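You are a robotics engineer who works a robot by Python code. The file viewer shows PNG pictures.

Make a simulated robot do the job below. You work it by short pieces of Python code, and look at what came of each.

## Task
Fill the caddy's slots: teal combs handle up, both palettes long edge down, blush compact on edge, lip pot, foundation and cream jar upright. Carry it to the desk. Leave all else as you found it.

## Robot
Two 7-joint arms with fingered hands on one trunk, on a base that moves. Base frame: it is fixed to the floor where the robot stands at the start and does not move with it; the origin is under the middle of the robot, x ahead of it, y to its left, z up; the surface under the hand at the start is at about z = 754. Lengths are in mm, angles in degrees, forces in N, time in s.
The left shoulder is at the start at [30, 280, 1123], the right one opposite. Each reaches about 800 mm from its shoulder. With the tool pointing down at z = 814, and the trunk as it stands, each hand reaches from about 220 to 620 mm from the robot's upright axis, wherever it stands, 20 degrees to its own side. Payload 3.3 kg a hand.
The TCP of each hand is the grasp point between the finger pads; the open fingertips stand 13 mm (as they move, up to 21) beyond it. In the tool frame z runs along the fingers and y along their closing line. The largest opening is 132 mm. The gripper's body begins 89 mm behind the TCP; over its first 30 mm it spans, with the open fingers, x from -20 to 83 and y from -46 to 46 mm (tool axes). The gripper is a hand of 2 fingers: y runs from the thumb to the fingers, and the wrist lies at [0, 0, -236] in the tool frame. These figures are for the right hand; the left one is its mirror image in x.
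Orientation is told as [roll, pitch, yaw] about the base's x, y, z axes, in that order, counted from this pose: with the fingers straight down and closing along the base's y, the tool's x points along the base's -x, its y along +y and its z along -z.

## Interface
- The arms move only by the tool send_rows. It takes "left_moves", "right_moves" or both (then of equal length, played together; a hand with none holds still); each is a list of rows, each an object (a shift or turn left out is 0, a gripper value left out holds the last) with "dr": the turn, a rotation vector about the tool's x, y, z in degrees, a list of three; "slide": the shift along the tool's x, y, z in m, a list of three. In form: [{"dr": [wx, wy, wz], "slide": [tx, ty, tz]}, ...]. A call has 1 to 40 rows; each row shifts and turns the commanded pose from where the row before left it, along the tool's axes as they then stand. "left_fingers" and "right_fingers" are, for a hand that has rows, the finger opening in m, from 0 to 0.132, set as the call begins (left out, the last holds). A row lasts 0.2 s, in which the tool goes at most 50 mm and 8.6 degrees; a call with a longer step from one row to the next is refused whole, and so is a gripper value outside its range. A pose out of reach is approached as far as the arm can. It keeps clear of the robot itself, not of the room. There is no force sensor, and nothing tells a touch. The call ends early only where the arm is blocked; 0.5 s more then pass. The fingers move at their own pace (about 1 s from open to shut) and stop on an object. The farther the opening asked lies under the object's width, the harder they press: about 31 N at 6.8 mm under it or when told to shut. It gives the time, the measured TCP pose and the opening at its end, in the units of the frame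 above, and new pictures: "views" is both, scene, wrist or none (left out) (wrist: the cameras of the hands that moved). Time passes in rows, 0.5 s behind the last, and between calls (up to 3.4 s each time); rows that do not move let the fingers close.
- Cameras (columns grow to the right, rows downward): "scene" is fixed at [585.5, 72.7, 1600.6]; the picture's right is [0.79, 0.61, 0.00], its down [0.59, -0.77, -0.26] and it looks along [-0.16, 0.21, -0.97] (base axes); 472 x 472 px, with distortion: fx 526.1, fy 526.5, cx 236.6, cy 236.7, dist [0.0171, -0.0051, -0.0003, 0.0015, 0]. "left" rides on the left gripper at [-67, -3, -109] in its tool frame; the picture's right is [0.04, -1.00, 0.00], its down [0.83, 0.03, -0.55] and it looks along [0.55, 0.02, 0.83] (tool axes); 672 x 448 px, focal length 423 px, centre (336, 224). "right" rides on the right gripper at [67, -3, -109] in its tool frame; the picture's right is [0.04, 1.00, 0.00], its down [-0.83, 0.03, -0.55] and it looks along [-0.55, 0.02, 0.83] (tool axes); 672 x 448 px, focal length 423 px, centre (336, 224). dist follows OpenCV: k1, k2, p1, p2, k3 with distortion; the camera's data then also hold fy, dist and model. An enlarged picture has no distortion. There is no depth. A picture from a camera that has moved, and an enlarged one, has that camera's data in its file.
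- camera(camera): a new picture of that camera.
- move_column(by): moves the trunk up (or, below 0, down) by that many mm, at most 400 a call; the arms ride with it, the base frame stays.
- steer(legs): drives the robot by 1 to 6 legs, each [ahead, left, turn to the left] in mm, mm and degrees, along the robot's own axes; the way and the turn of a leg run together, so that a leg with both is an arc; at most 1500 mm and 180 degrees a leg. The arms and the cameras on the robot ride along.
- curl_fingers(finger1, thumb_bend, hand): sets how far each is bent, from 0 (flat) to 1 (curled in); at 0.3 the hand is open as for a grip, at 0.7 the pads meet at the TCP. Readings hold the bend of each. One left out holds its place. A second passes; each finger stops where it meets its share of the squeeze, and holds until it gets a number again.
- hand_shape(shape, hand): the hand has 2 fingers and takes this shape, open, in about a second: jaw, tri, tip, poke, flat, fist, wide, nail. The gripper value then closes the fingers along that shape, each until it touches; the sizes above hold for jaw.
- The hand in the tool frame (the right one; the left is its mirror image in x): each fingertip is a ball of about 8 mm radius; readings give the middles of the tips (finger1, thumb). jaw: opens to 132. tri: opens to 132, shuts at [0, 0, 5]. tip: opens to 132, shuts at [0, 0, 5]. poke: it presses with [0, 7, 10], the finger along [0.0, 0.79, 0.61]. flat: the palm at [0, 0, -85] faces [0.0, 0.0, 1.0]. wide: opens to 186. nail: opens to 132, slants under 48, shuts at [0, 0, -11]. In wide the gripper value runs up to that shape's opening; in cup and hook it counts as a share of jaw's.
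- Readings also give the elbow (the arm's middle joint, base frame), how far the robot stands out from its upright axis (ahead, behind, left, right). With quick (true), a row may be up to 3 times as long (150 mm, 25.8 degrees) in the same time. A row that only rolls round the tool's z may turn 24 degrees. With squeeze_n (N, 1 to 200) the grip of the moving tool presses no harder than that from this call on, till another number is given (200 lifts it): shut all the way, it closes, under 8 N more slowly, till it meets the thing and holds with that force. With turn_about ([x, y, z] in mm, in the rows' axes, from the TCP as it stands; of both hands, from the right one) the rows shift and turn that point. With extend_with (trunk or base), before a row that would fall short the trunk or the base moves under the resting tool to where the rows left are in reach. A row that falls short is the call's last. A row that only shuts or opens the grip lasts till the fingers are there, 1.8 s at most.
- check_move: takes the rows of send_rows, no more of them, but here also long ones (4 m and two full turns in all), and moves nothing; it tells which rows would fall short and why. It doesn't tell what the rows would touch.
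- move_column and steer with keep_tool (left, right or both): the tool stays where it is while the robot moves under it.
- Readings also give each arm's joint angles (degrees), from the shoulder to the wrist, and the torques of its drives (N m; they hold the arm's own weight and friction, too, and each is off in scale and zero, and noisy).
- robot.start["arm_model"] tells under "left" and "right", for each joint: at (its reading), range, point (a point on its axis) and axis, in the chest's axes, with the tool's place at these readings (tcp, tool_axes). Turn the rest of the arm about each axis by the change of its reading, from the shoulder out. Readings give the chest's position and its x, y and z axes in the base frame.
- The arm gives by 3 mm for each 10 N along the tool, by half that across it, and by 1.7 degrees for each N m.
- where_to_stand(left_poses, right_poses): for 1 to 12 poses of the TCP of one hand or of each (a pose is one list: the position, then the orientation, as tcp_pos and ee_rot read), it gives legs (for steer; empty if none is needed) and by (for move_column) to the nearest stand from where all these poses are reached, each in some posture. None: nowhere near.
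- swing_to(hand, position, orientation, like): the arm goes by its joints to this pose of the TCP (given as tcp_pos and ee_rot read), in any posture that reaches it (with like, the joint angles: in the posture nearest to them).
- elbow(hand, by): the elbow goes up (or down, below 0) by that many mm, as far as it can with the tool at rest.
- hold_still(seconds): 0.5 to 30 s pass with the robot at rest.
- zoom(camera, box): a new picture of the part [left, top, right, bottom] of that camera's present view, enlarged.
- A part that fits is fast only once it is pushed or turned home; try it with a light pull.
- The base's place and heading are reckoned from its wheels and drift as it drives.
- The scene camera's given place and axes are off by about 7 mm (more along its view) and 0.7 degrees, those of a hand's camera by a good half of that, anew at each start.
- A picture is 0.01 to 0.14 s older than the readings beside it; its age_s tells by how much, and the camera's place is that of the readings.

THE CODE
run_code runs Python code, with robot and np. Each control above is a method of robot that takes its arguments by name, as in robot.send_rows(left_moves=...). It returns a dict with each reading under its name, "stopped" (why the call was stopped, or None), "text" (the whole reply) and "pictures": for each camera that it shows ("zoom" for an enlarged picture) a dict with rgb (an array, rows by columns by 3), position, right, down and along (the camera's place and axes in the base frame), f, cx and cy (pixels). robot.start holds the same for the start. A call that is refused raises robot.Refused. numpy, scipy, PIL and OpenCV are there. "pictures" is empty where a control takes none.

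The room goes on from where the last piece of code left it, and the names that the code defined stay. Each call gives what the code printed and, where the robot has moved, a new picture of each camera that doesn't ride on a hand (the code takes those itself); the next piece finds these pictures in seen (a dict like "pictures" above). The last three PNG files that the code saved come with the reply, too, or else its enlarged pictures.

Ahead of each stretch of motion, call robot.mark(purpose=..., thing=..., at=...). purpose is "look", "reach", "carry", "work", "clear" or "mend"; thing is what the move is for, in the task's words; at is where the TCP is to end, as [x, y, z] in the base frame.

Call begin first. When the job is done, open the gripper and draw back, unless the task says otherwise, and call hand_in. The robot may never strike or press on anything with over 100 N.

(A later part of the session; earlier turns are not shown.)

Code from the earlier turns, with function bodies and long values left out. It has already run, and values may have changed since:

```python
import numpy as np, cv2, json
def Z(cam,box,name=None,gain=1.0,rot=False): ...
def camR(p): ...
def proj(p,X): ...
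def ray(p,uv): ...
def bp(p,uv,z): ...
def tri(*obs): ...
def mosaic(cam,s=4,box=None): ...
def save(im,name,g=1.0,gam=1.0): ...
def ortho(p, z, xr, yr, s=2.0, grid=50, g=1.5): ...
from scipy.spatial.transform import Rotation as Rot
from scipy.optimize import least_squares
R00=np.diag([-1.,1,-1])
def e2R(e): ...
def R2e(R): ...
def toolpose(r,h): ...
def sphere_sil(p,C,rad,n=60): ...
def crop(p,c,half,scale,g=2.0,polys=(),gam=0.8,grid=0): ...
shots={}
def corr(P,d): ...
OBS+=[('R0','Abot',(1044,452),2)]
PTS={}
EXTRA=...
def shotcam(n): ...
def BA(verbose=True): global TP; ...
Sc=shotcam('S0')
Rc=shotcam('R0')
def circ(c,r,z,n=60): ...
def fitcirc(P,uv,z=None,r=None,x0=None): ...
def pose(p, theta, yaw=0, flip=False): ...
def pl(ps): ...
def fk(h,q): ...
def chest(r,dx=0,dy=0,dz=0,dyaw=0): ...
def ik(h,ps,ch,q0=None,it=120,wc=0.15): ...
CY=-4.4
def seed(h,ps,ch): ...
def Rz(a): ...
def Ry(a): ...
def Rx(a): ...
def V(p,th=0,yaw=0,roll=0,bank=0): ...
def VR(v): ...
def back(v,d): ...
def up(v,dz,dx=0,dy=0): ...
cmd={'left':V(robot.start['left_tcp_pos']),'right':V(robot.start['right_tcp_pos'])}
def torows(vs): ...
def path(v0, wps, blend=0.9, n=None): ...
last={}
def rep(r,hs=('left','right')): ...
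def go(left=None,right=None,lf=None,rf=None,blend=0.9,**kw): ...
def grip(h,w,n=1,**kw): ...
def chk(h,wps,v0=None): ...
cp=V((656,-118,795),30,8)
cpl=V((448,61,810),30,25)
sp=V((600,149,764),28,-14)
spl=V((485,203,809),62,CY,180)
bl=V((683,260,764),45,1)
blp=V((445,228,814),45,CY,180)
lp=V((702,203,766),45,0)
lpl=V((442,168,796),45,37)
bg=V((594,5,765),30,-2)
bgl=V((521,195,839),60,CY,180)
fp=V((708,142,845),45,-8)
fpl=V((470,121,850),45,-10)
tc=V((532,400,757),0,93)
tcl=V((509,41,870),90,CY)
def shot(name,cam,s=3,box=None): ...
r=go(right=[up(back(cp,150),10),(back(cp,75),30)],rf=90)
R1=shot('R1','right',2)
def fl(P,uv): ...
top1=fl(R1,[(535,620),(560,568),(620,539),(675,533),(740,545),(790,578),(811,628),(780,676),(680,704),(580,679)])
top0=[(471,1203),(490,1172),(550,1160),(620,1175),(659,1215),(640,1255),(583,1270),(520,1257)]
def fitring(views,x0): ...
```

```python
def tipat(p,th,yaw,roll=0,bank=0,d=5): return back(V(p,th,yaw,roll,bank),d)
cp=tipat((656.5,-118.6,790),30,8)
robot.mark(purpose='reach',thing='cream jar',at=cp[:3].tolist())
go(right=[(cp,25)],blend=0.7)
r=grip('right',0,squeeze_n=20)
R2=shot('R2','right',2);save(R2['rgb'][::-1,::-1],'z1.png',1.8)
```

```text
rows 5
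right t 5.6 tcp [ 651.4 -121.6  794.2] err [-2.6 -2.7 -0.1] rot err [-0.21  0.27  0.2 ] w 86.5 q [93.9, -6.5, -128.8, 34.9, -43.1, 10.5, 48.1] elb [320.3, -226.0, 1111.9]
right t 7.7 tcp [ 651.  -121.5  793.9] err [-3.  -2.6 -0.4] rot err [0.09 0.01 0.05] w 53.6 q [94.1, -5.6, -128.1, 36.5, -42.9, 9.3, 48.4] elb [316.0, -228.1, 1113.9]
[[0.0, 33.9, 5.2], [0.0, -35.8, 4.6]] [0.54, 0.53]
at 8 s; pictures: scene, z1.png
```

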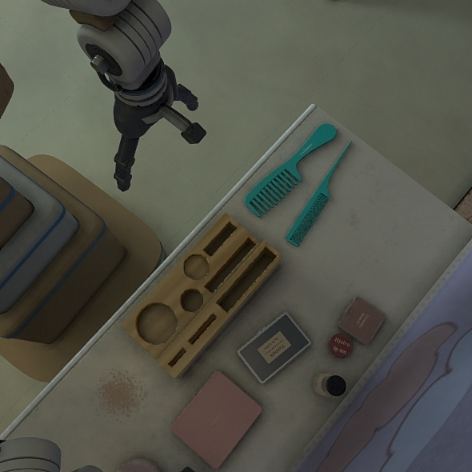

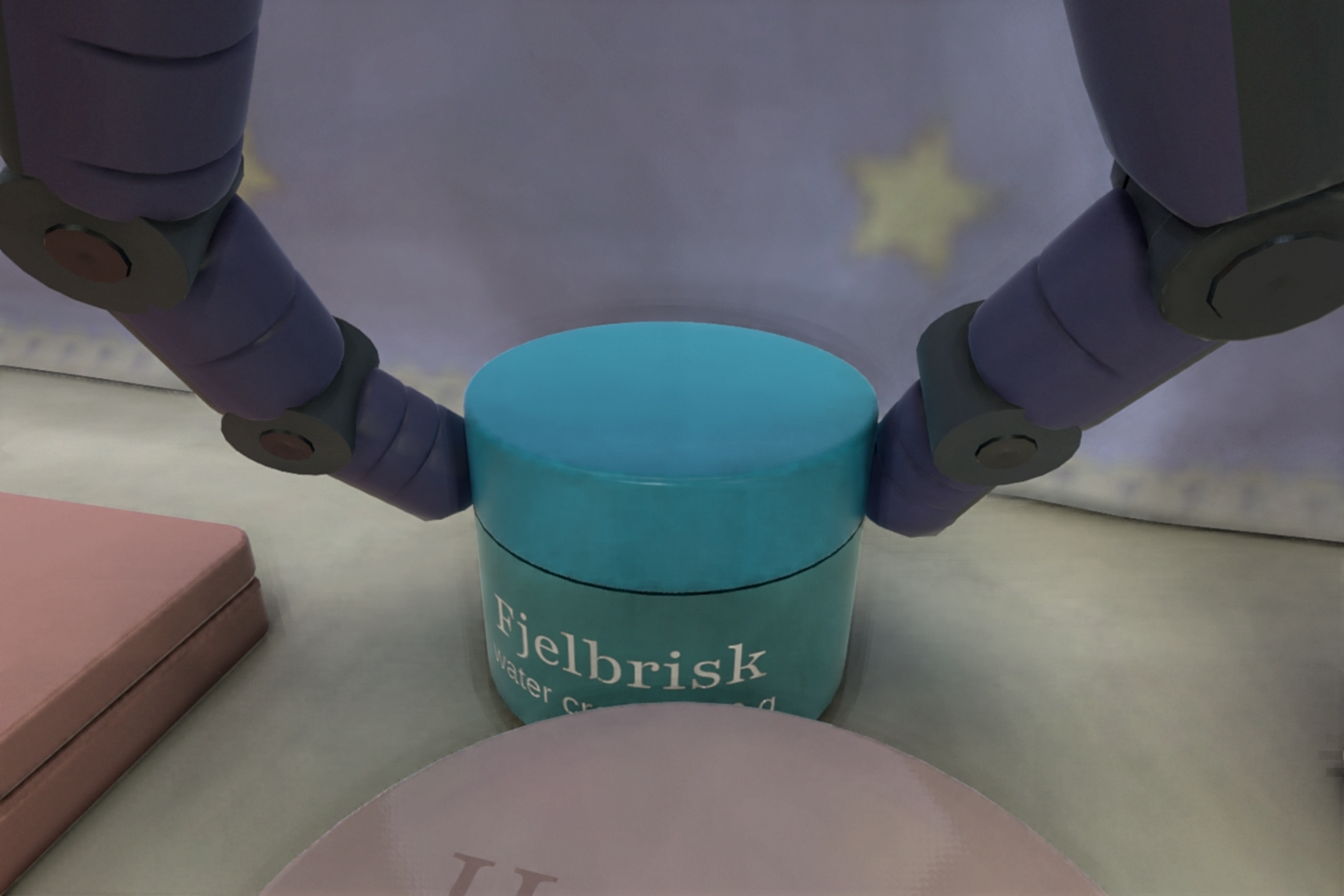

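```python
cpl=tipat((448,61,838),30,20)
robot.mark(purpose='carry',thing='cream jar',at=up(cpl,-34)[:3].tolist())
go(right=[(up(cp,75,-12),30),up(cpl,32,0,-15),(cpl,22)])
R3=shot('R3','right',3);save(R3['rgb'][::-1,::-1],'z1.png',1.8)
S1=shot('S1','scene',4,[0,220,236,440]);save(S1['rgb'],'z2.png',1.8)
```

```text
rows 13
right t 10.9 tcp [442.8  58.2 843.5] err [-2.9 -1.9  1.2] rot err [-0.31  0.1   0.05] w 53.6 q [106.3, -14.3, -109.0, 85.7, -63.8, -14.9, 80.4] elb [300.8, -183.1, 1178.6]
at 11 s; pictures: scene, z2.png
```

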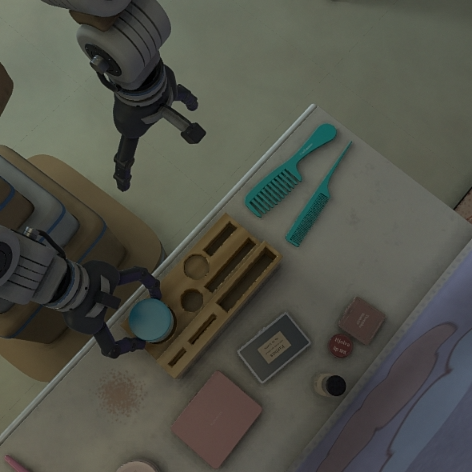

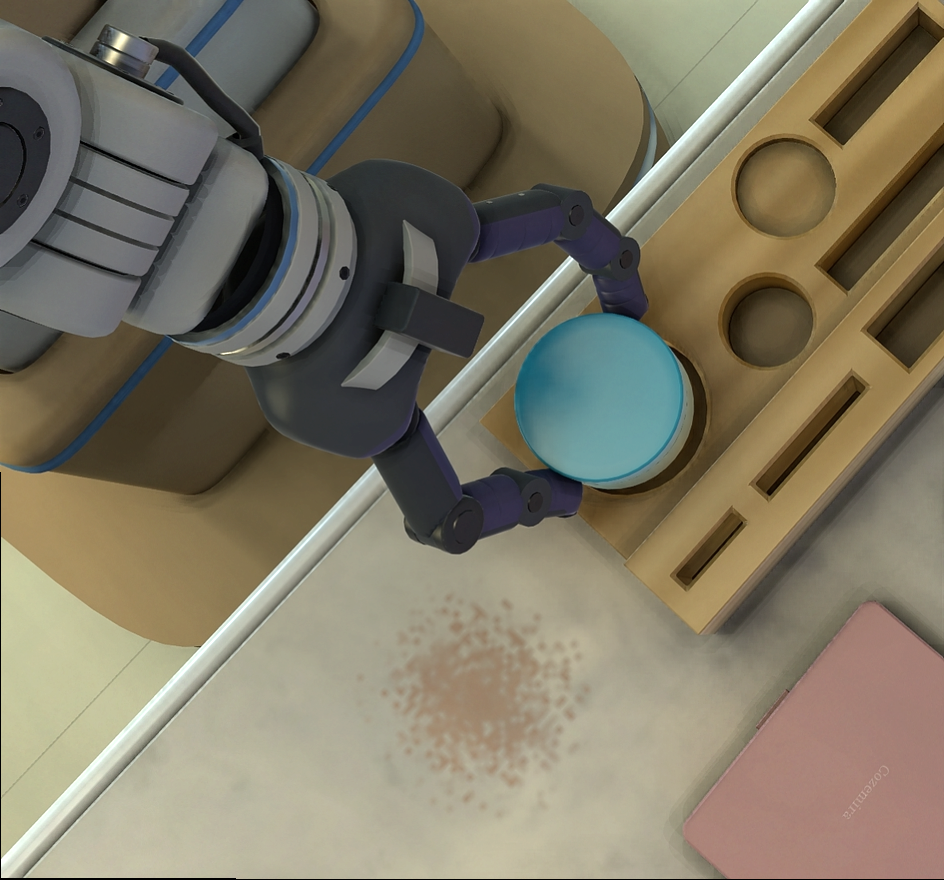

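View /workdir/runs/start0/z1.png

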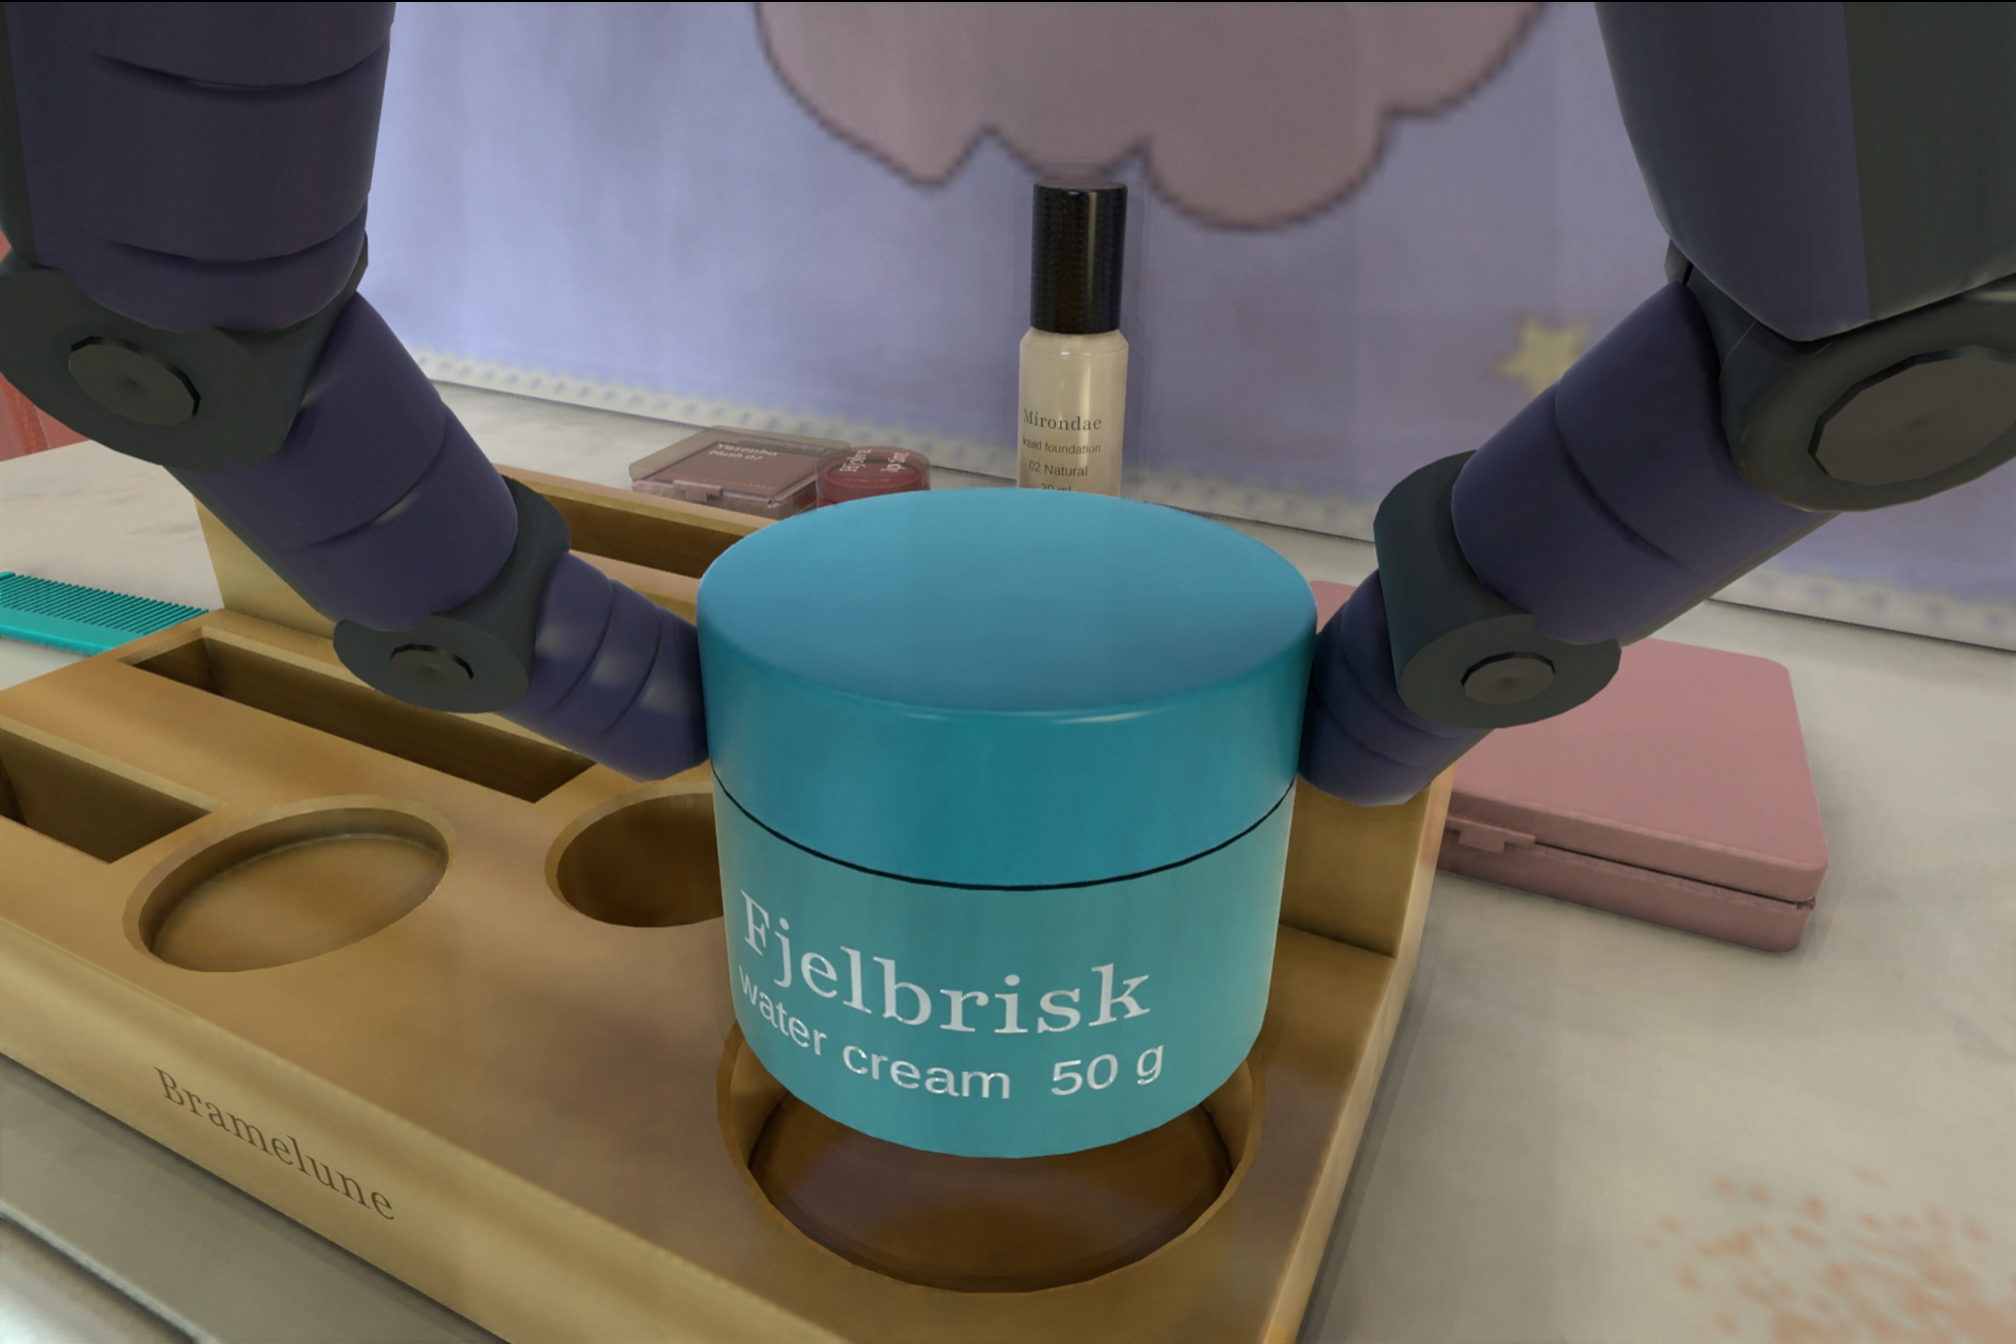

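```python
# caddy frame: origin at the front right bottom corner, axes (v depth, u length, up)
CAD=np.array([405.6,24.0,755.8,0,0,-4.5])
def cadT(c=None):
    c=CAD if c is None else c
    return c[:3],Rot.from_euler('xyz',c[3:],degrees=True).as_matrix()
def w2c(X,c=None): t,R=cadT(c);return (np.array(X,float)-t)@R
def c2w(X,c=None): t,R=cadT(c);return np.array(X,float)@R.T+t
raw={'big':([(513.4,255.2),(538.2,253.2),(528.8,135.6),(504.2,137.6)],816.1),'wide':([(510.6,124.2),(520.6,123.4),(516.2,66.8),(506.2,67.6)],816.1),
'tail':([(505.8,58),(514.6,57.4),(512.2,24),(503.2,24.8)],816.1),'small':([(479.6,256.6),(497.8,255.2),(489.2,147.6),(471,149.2)],788),
'blush':([(438.4,260),(457.4,258.4),(452,192.8),(433,194.2)],788),'high':([(506.6,260.6),(543.8,257.4),(524.6,14.8),(487.6,17.8)],816.1)}
RECT={}
for k,(q,z) in raw.items():
    Q=w2c([(*a,z) for a in q]);RECT[k]=np.array([(Q[0,0]+Q[3,0])/2,(Q[1,0]+Q[2,0])/2,(Q[2,1]+Q[3,1])/2,(Q[0,1]+Q[1,1])/2,Q[0,2]]);print(k,Q.round(1).tolist())
RING={k:np.r_[w2c((x,y,788)),r] for k,(x,y,r) in {'lip':(442.4,167.2,21.3),'found':(470.2,121,19.2),'cream':(448.2,60.6,32.5)}.items()}
print(RING)
def rectpts(a): return np.array([[a[0],a[2],a[4]],[a[0],a[3],a[4]],[a[1],a[3],a[4]],[a[1],a[2],a[4]],[a[0],a[2],a[4]]])
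def cadlines(c=None):
    h=RECT['high'];zl=RECT['small'][4]
    L=[rectpts(a) for a in RECT.values()]+[circ(a,a[3],a[2]) for a in RING.values()]+[rectpts([0,h[0],h[2],h[3],zl]),rectpts([0,h[1],h[2],h[3],0])]
    return [c2w(l,c) for l in L]
def over(P,lines,g=1.8,col=(255,0,0),im=None):
    if im is None: im=np.ascontiguousarray(np.clip(P['rgb']*float(g),0,255).astype(np.uint8))
    for l in lines:
        l=np.concatenate([np.linspace(a,b,8) for a,b in zip(l[:-1],l[1:])])
        ok=((l-P['position'])@P['along'])>20
        if ok.sum()>1: cv2.polylines(im,[np.round(proj(P,l[ok])*16).clip(-1e6,1e6).astype(np.int32)],False,col,1,cv2.LINE_AA,4)
    return im
save(over(R3,cadlines())[::-1,::-1][400:],'z1.png')
save(cv2.resize(over(S1,cadlines())[:700,400:],None,fx=2,fy=2,interpolation=cv2.INTER_CUBIC),'z2.png')
```

```text
big [[89.3, 238.9, 60.3], [114.2, 238.9, 60.3], [114.1, 120.9, 60.3], [89.4, 121.0, 60.3]]
wide [[96.8, 108.1, 60.3], [106.8, 108.1, 60.3], [106.9, 51.3, 60.3], [96.9, 51.4, 60.3]]
tail [[97.2, 41.8, 60.3], [106.0, 41.8, 60.3], [106.3, 8.4, 60.3], [97.2, 8.5, 60.3]]
small [[55.5, 237.7, 32.2], [73.8, 237.7, 32.2], [73.6, 129.8, 32.2], [55.4, 129.9, 32.2]]
blush [[14.2, 237.8, 32.2], [33.2, 237.7, 32.2], [33.0, 171.9, 32.2], [14.0, 171.8, 32.2]]
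high [[82.1, 243.8, 60.3], [119.5, 243.5, 60.3], [119.4, 0.2, 60.3], [82.2, 0.3, 60.3]]
{'lip': array([ 25.45121537, 145.64585691,  32.2       ,  21.3       ]), 'found': array([ 56.79032747, 101.76943896,  32.2       ,  19.2       ]), 'cream': array([39.59707551, 39.82953189, 32.2       , 32.5       ])}
at 11 s; pictures: z2.png
```

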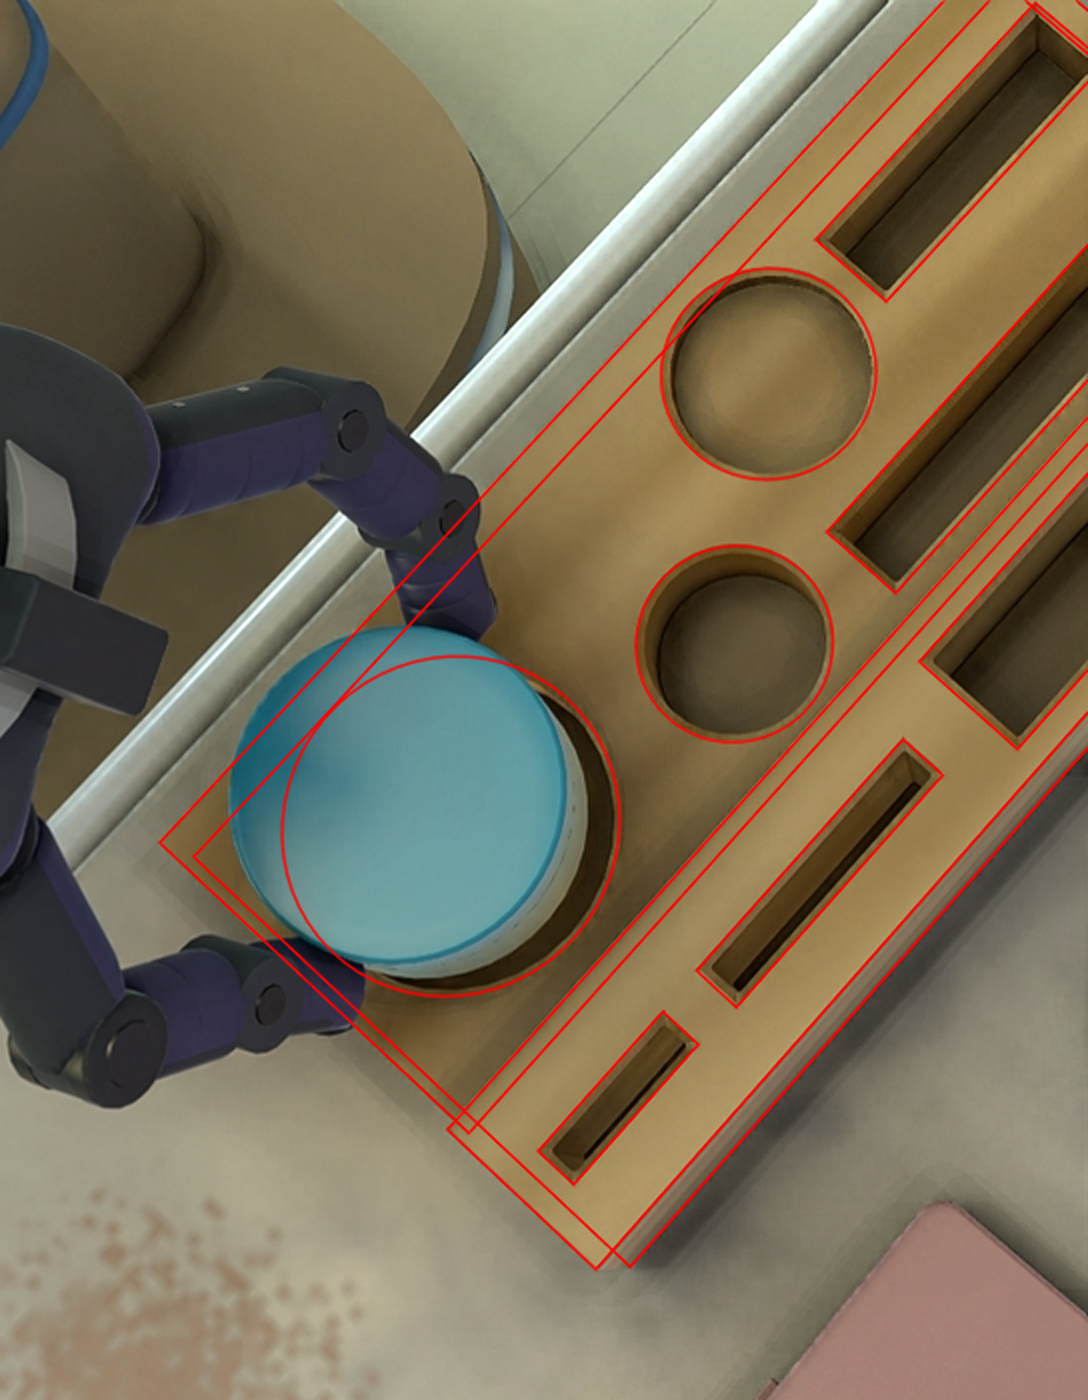

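View /workdir/runs/start0/z1.png

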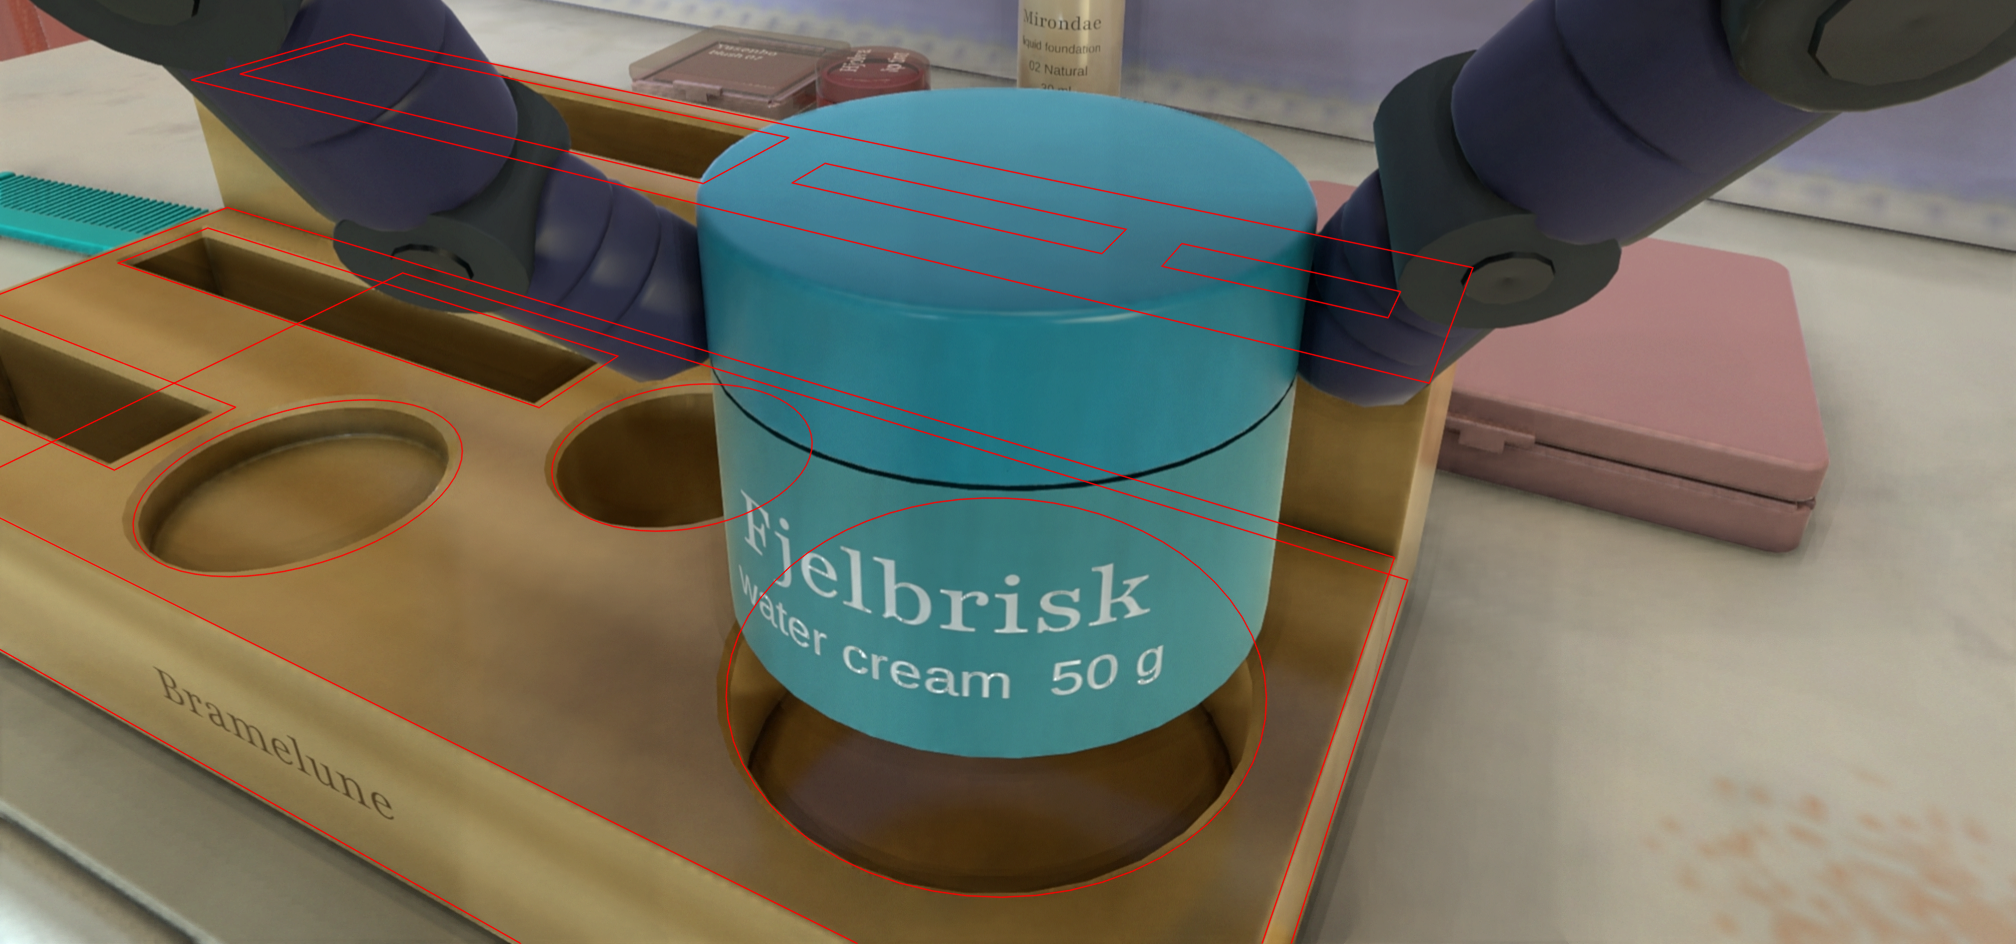

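```python
def ringres(P,uv,C,n,r):
    d=ray(P,uv);t=((C-P['position'])@n)/(d@n);X=P['position']+d*t[:,None]
    return np.linalg.norm(X-C,axis=1)-r
topS=np.array([(230,790),(398,626),(567,800),(400,964),(280,675),(518,676),(520,912),(281,912)])/2+[400,0]
topR=fl(R3,[(697,608),(750,537),(880,497),(1010,488),(1150,502),(1265,548),(1317,618),(1020,712),(790,674)])
midR=fl(R3,[(720,784),(800,847),(900,878),(1010,888),(1130,878),(1220,846),(1285,795)])
botR=fl(R3,[(745,1045),(800,1100),(900,1143),(1010,1157),(1120,1146),(1200,1107),(1255,1040)])
def f(x):
    n=np.array([x[3],x[4],1]);n/=np.linalg.norm(n);C=x[:3]
    return np.r_[ringres(S1,topS,C+n*x[6],n,x[5]),ringres(R3,topR,C+n*x[6],n,x[5]-0.3),ringres(R3,midR,C+n*x[7],n,x[5]),ringres(R3,botR,C,n,x[5]-0.7),(x[6]-48.5)/2]
s=least_squares(f,[445,58,805,0,0,29,49,32]);print(s.x.round(3),s.fun.round(1))
print(c2w(RING['cream'][:3]))
print('foundation top',tri((Sc,(1344,1541)),(R3,fl(R3,(1081,183)))), 'cap bottom',bp(R3,fl(R3,(1076,333)),835))
print('lip',tri((Sc,(1364,1381)),(R3,fl(R3,(874,462)))))
```

```text
[4.47169e+02 5.99040e+01 8.03760e+02 2.70000e-02 1.40000e-02 3.00950e+01
 4.81340e+01 3.16330e+01] [-0.2 -0.6 -0.2  0.2  0.1 -1.1  0.5 -1.   0.7 -0.1 -0.2  0.2  0.5 -0.7
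  0.5 -0.  -0.1  0.4  0.1  0.  -0.1  0.1 -0.2  0.   1.   0.2 -0.5 -0.6
  0.2  0.4  0.5 -0.2]
[448.2  60.6 788. ]
foundation top (array([710.40073736, 143.4335916 , 860.98640373]), [np.float64(0.5912562680260275), np.float64(0.5912562680260192)]) cap bottom [[634.82803777 117.00989829 835.        ]]
lip (array([697.02397467, 206.17467494, 772.72251605]), [np.float64(0.5683688121253838), np.float64(0.568368812125276)])
at 11 s; pictures: none, as the robot has not moved
```

```python
def anchor(h,r=None):
    r=r or last['r'];cmd[h][:3]=np.array(r[h+'_tcp_pos'])
anchor('right')
a=cmd['right'].copy()
robot.mark(purpose='carry',thing='cream jar',at=up(a,-33.5,0.8,1)[:3].tolist())
r=go(right=[(up(a,-10,0.8,1.0),10),(up(a,-33.5,0.8,1.0),8)],blend=0.6)
R4=shot('R4','right',2);save(over(R4,cadlines())[::-1,::-1],'z1.png')
print(r['right_joint torques'])
```

```text
rows 6
right t 13.1 tcp [445.5  59.  811.5] err [ 1.9 -0.2  1.5] rot err [-0.31  0.1   0.05] w 53.6 q [102.4, -15.6, -113.1, 82.9, -60.0, -17.2, 78.8] elb [304.0, -176.4, 1160.1]
[12.12, 1.16, 2.9, -2.13, -0.02, -0.57, 0.02]
at 13 s; pictures: scene, z1.png
```

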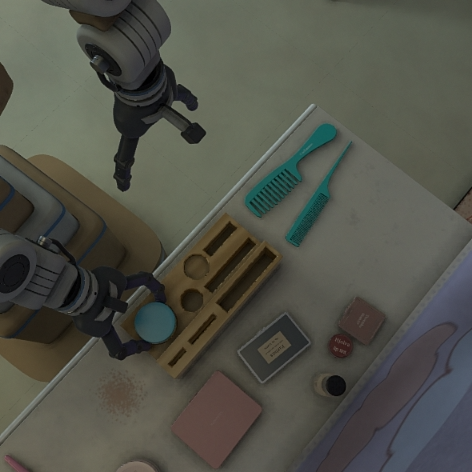

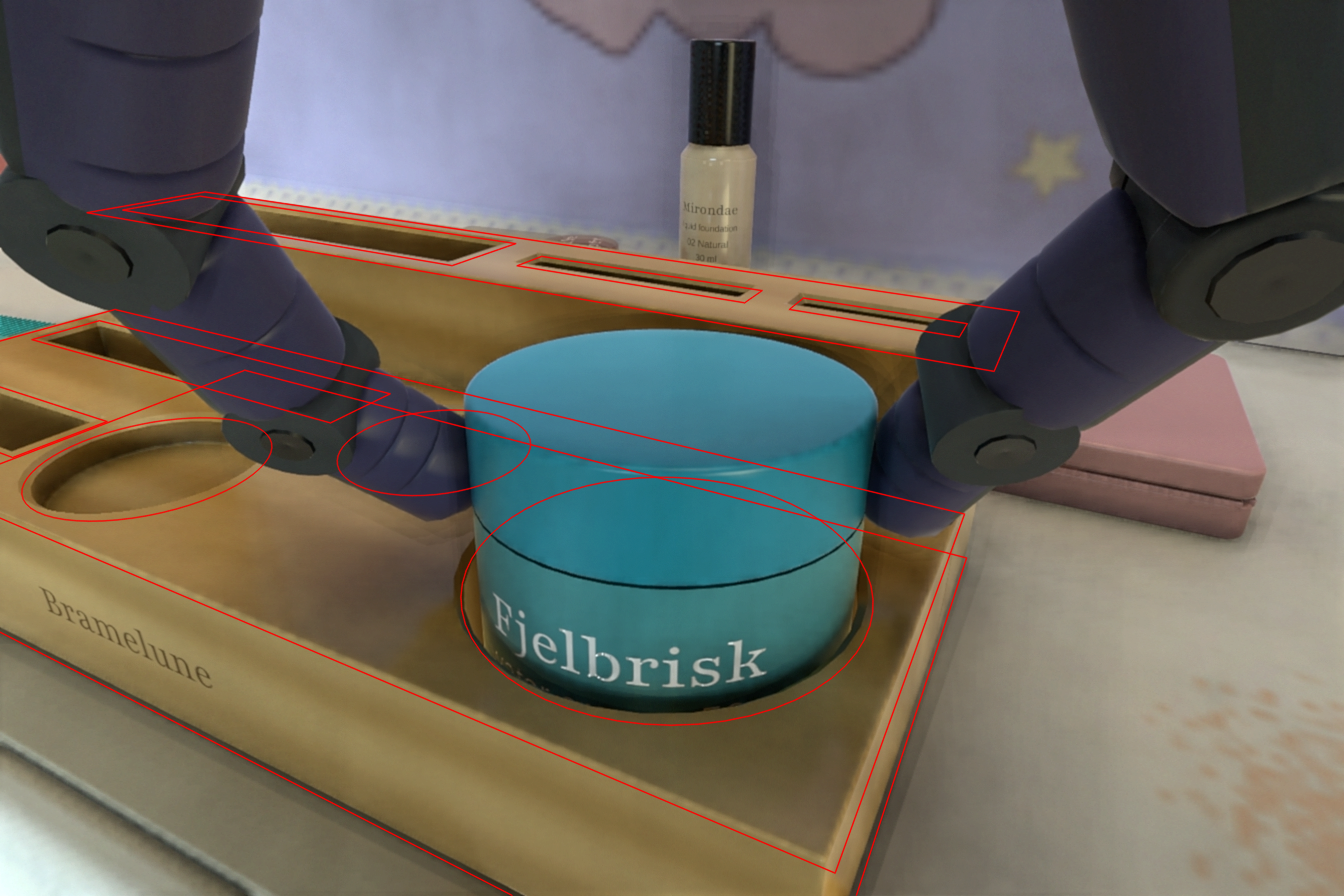

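```python
park=V((440,-170,890),35,78)
a=cmd['right'].copy()
wp=[(up(back(a,45),25),25),park]
chk('right',wp)
robot.mark(purpose='clear',thing='cream jar',at=park[:3].tolist())
grip('right',78)
go(right=wp)
R5=shot('R5','right',3);save(over(R5,cadlines())[::-1,::-1][200:1000,400:1700],'z1.png')
S2=shot('S2','scene',4,[110,200,346,436]);save(over(S2,cadlines()),'z2.png')
```

```text
3 every row is in reach
right fingertips at the last pose, as now bent (base frame): [[410.0, -160.0, 885.0], [478.0, -175.0, 885.0]]
right t 14.1 tcp [445.8  59.5 811. ] err [2.2 0.3 1. ] rot err [-0.31  0.1   0.05] w 78.1 q [102.3, -15.7, -113.2, 82.7, -59.9, -17.3, 78.7] elb [303.9, -177.6, 1159.5]
[[-0.1, 47.3, 4.8], [-0.1, -48.0, 4.1]] [0.46, 0.47]
rows 12
right t 17.6 tcp [ 442.2 -169.5  888.8] err [ 2.2  0.5 -1.2] rot err [ 0.16 -0.2  -0.22] w 78.2 q [112.9, 45.7, -116.4, 104.7, -40.1, 20.1, -11.3] elb [243.8, -468.2, 1186.3]
at 18 s; pictures: scene, z1.png, z2.png
```

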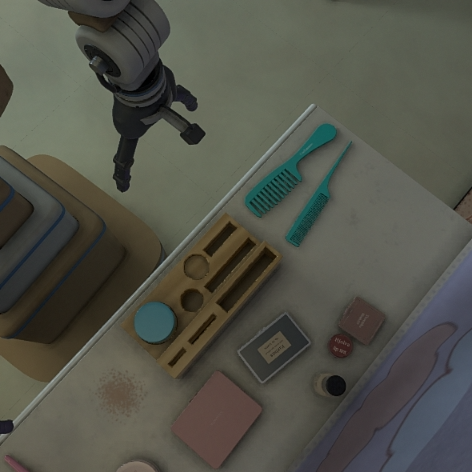

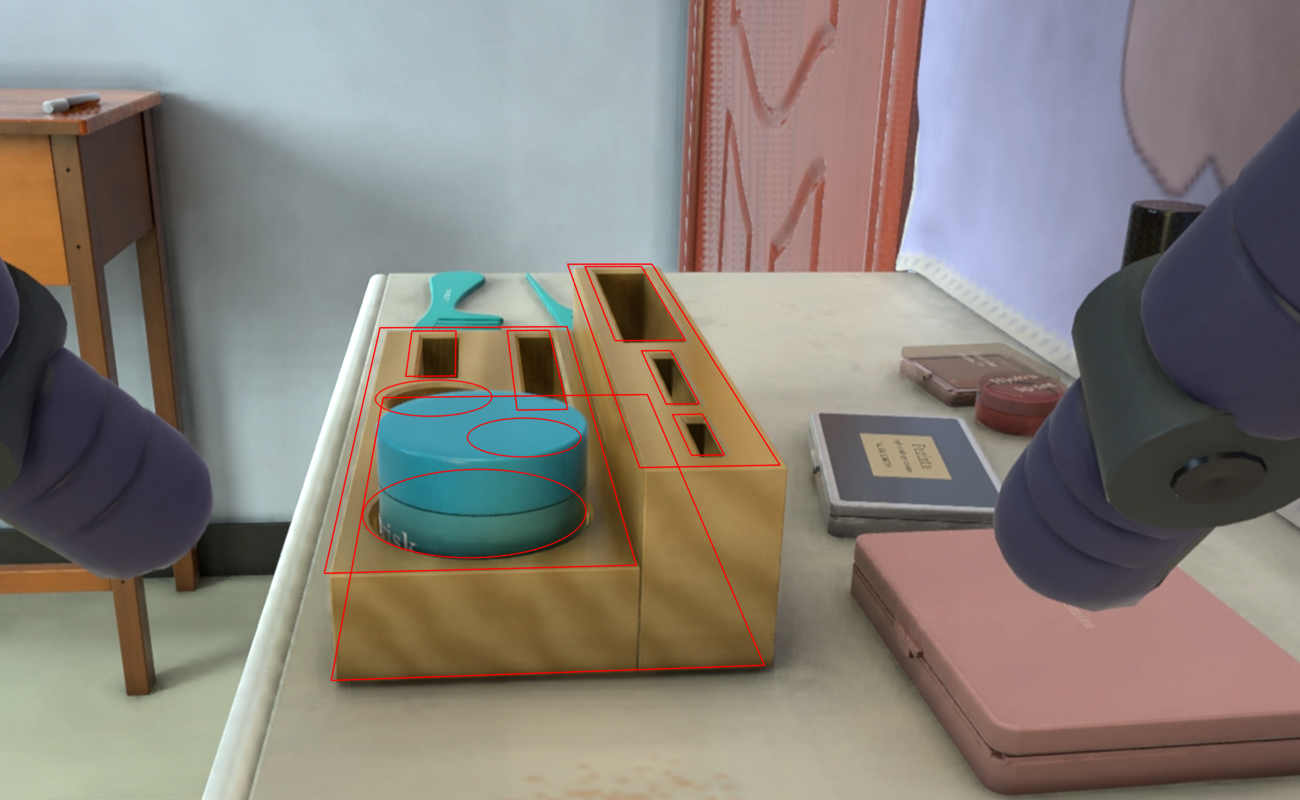

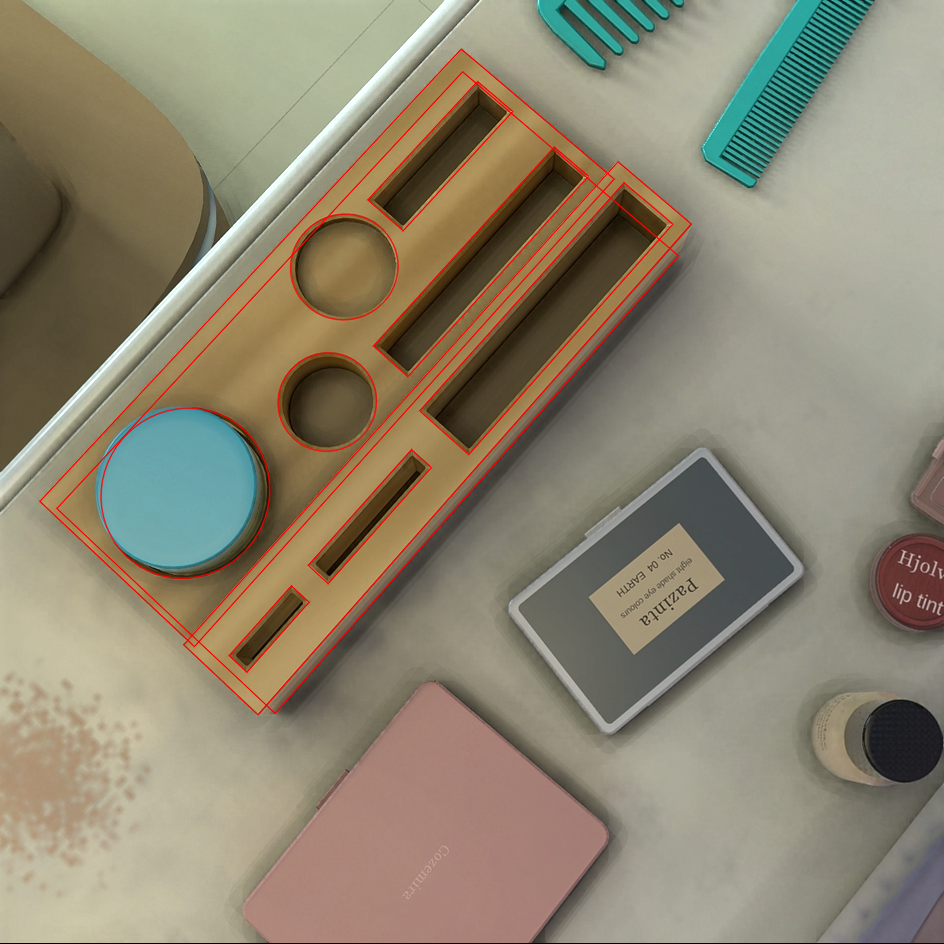

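```python
save(R5['rgb'][::-1,::-1],'z1.png',1.5)
def r5(uv): return fl(R5,np.array(uv,float)+[400,200])
for k,uv in {'A':(329,575),'Abot':(336,683),'C':(645,469),'D':(785,467),'F':(571,265),'G':(655,265),'E':(383,329),'B':(640,569),'t1':(687,459),'t4':(727,458),'w1':(670,406),'w4':(702,405),'L1':(619,342),'L4':(688,342)}.items(): OBS.append(('R5',k,r5(uv),2))
OBS+=[('S0','E',(902,850),2),('S0','F',(1058,962),2),('S0','G',(1132,1024),2),('R0','B',(1008,789),2),('S0','s2',(995,947),2),('S0','s3',(1030,976),2),('S0','b1',(811,1000),2),('S0','b4',(844,1029),2)]
for k,uv in {'B':(1393,958),'s1':(535,805),'s2':(117,657),'s3':(203,626),'b1':(110,866),'b4':(224,809)}.items(): OBS.append(('R3',k,fl(R3,uv),2.5))
for k,uv in {'lab1':(872,480),'lab2':(862,436),'lab3':(932,434),'lab4':(951,479)}.items(): OBS.append(('R5',k,r5(uv),2))
EXTRA.append(lambda P,x:[(P[k][2]-P['C'][2])/0.4 for k in['F','G']]+[(P[k][2]-P['A'][2])/0.4 for k in['s2','s3','b1','b4','E','B']]+[(P['B'][0]-P['C'][0])/.3,(P['B'][1]-P['C'][1])/.3])
import inspect
BA_src_fix=None
BA()
```

```text
cost 33.505207783268254 250
{'scene': array([ 1.22, -0.48, -6.02, -0.69,  0.51,  0.36]), 'left': array([ 1.29, -1.54,  5.14,  0.04,  0.05,  0.15]), 'right': array([-0.46, -2.84,  5.04,  0.2 , -0.06,  0.26])} [  8.6  70.1 -16.5   8.6 -70.7 -15.8]
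sd {'scene': array([3.45, 3.26, 1.91, 0.24, 0.27, 0.11]), 'left': array([1.04, 1.01, 1.2 , 0.3 , 0.29, 0.18]), 'right': array([0.89, 0.96, 1.16, 0.14, 0.14, 0.12])}
{'R0': array([ 0.05,  0.02,  0.07,  0.01, -0.05,  0.03]), 'L0': array([-0., -0., -0.,  0.,  0., -0.]), 'R3': array([-0.14, -0.18,  0.16,  0.03, -0.03, -0.01]), 'R5': array([ 0.11,  0.15,  0.18, -0.02,  0.08, -0.01])}
S0 {'stain': (-5.8, -2.3)}
R0 {'t1': (0.2, -3.6), 'lab3': (-5.0, 1.5), 'stain': (0.9, 4.7)}
R5 {'t1': (-6.3, 1.4), 'lab2': (2.6, 0.1), 'lab3': (3.7, -0.5)}
R3 {}
L0 {}
A [406.7  24.1 787. ] [0.6 0.9 1.2]
Abot [406.8  24.1 755. ] [0.7 0.9 1.3]
B [488.2  18.  786.9] [0.6 0.8 1.2]
C [488.2  18.  815. ] [0.6 0.8 1.2]
D [525.2  15.  814.9] [0.7 0.9 1.2]
E [425.5 266.3 787. ] [0.9 1.3 1.3]
F [507.  260.1 815. ] [0.9 1.2 1.3]
G [544.1 257.4 815. ] [0.9 1.2 1.3]
L1 [505.2 137.4 815. ] [0.7 0.9 1.3]
L4 [529.  135.8 814.9] [0.8 0.9 1.3]
b1 [434.7 194.5 786.9] [0.7 1.1 1.3]
b4 [452.2 193.  786.8] [0.7 1.1 1.3]
blush [703.8 260.2 764.4] [2.3 2.1 2.9]
coz [607.8   4.8 773. ] [2.1 1.5 2.9]
lab1 [597.1 123.1 765. ] [1.  1.  1.5]
lab2 [609.2 168.  764.8] [1.1 1.  1.5]
lab3 [635.6 162.1 766.3] [1.2 1.2 1.5]
lab4 [624.  116.3 766.1] [1.  1.  1.5]
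lip [697.8 206.7 768.8] [2.3 1.9 2.9]
s1 [472.1 148.8 787.1] [0.7 0.9 1.3]
s2 [481.  256.3 787.2] [0.9 1.2 1.3]
s3 [498.6 255.3 786.9] [0.9 1.1 1.3]
s4 [490.  147.8 787. ] [0.8 0.9 1.3]
stain [466.6 -60.1 754.8] [1.6 1.5 1.3]
t1 [503.1  24.8 815. ] [0.8 0.9 1.2]
t2 [507.   57.8 814.8] [0.8 0.8 1.3]
t3 [514.7  57.3 815. ] [0.8 0.8 1.3]
t4 [512.1  24.  815. ] [0.7 0.9 1.2]
w1 [506.9  67.8 815. ] [0.7 0.9 1.3]
w2 [511.  123.6 814.9] [0.8 0.9 1.3]
w3 [520.1 123.4 815. ] [0.8 0.9 1.3]
w4 [516.1  67.3 815. ] [0.7 0.8 1.3]
at 18 s; pictures: none, as the robot has not moved
```

```python
Sc=shotcam('S0');S1=shotcam('S1');R5=shotcam('R5')
h=RECT['high']
mod={'A':(0,0.2,32.2),'E':(0,243.6,32.2),'C':(82.1,0.2,60.3),'D':(119.4,0.2,60.3),'F':(82.1,243.6,60.3),'G':(119.4,243.6,60.3),'L1':(89.3,121,60.3),'L4':(114.1,121,60.3),'w2':(96.8,108.1,60.3),'w4':(106.9,51.3,60.3),'s1':(55.4,129.9,32.2),'s3':(73.7,237.7,32.2),'b1':(14.1,171.8,32.2),'b4':(33.1,171.8,32.2)}
s=least_squares(lambda x:np.concatenate([c2w(v,np.r_[x[:3],0,0,x[3]])-PTS[k] for k,v in mod.items()]),[405,24,755,-4.5]);print(s.x,np.abs(s.fun).max())
CAD=np.r_[s.x[:3],0,0,s.x[3]];CY=CAD[5]
def intool(P,r,h):
    T,R=toolpose(r,h);Q=dict(P);Q['position']=R.T@(P['position']-T)
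    for k in('right','down','along'):Q[k]=R.T@np.array(P[k])
    return Q
a=intool(Sc,robot.start,'right');b=intool(S1,shots['S1']['r'],'right')
save(np.hstack([crop(Sc,(140,1170),110,3,2.5,grid=20),crop(S1,(420,320),110,3,2.5,grid=20)]),'z1.png')
print(tri((a,(207,1176)),(b,(484,316))),tri((a,(176,1217)),(b,(468,357))))
save(ortho(Sc,767.3,(560,740),(70,300),6,10,1.8),'z2.png')
```

```text
[406.2597805   23.96980916 754.68802507  -4.4985593 ] 0.8685438304335662
(array([ -40.10698763,    7.15592278, -105.59086896]), [np.float64(0.05748833263062801), np.float64(0.05748833263061372)]) (array([ -41.3463014 ,   -5.98019493, -107.19616347]), [np.float64(0.4028359566310406), np.float64(0.4028359566310182)])
at 18 s; pictures: z1.png, z2.png
```

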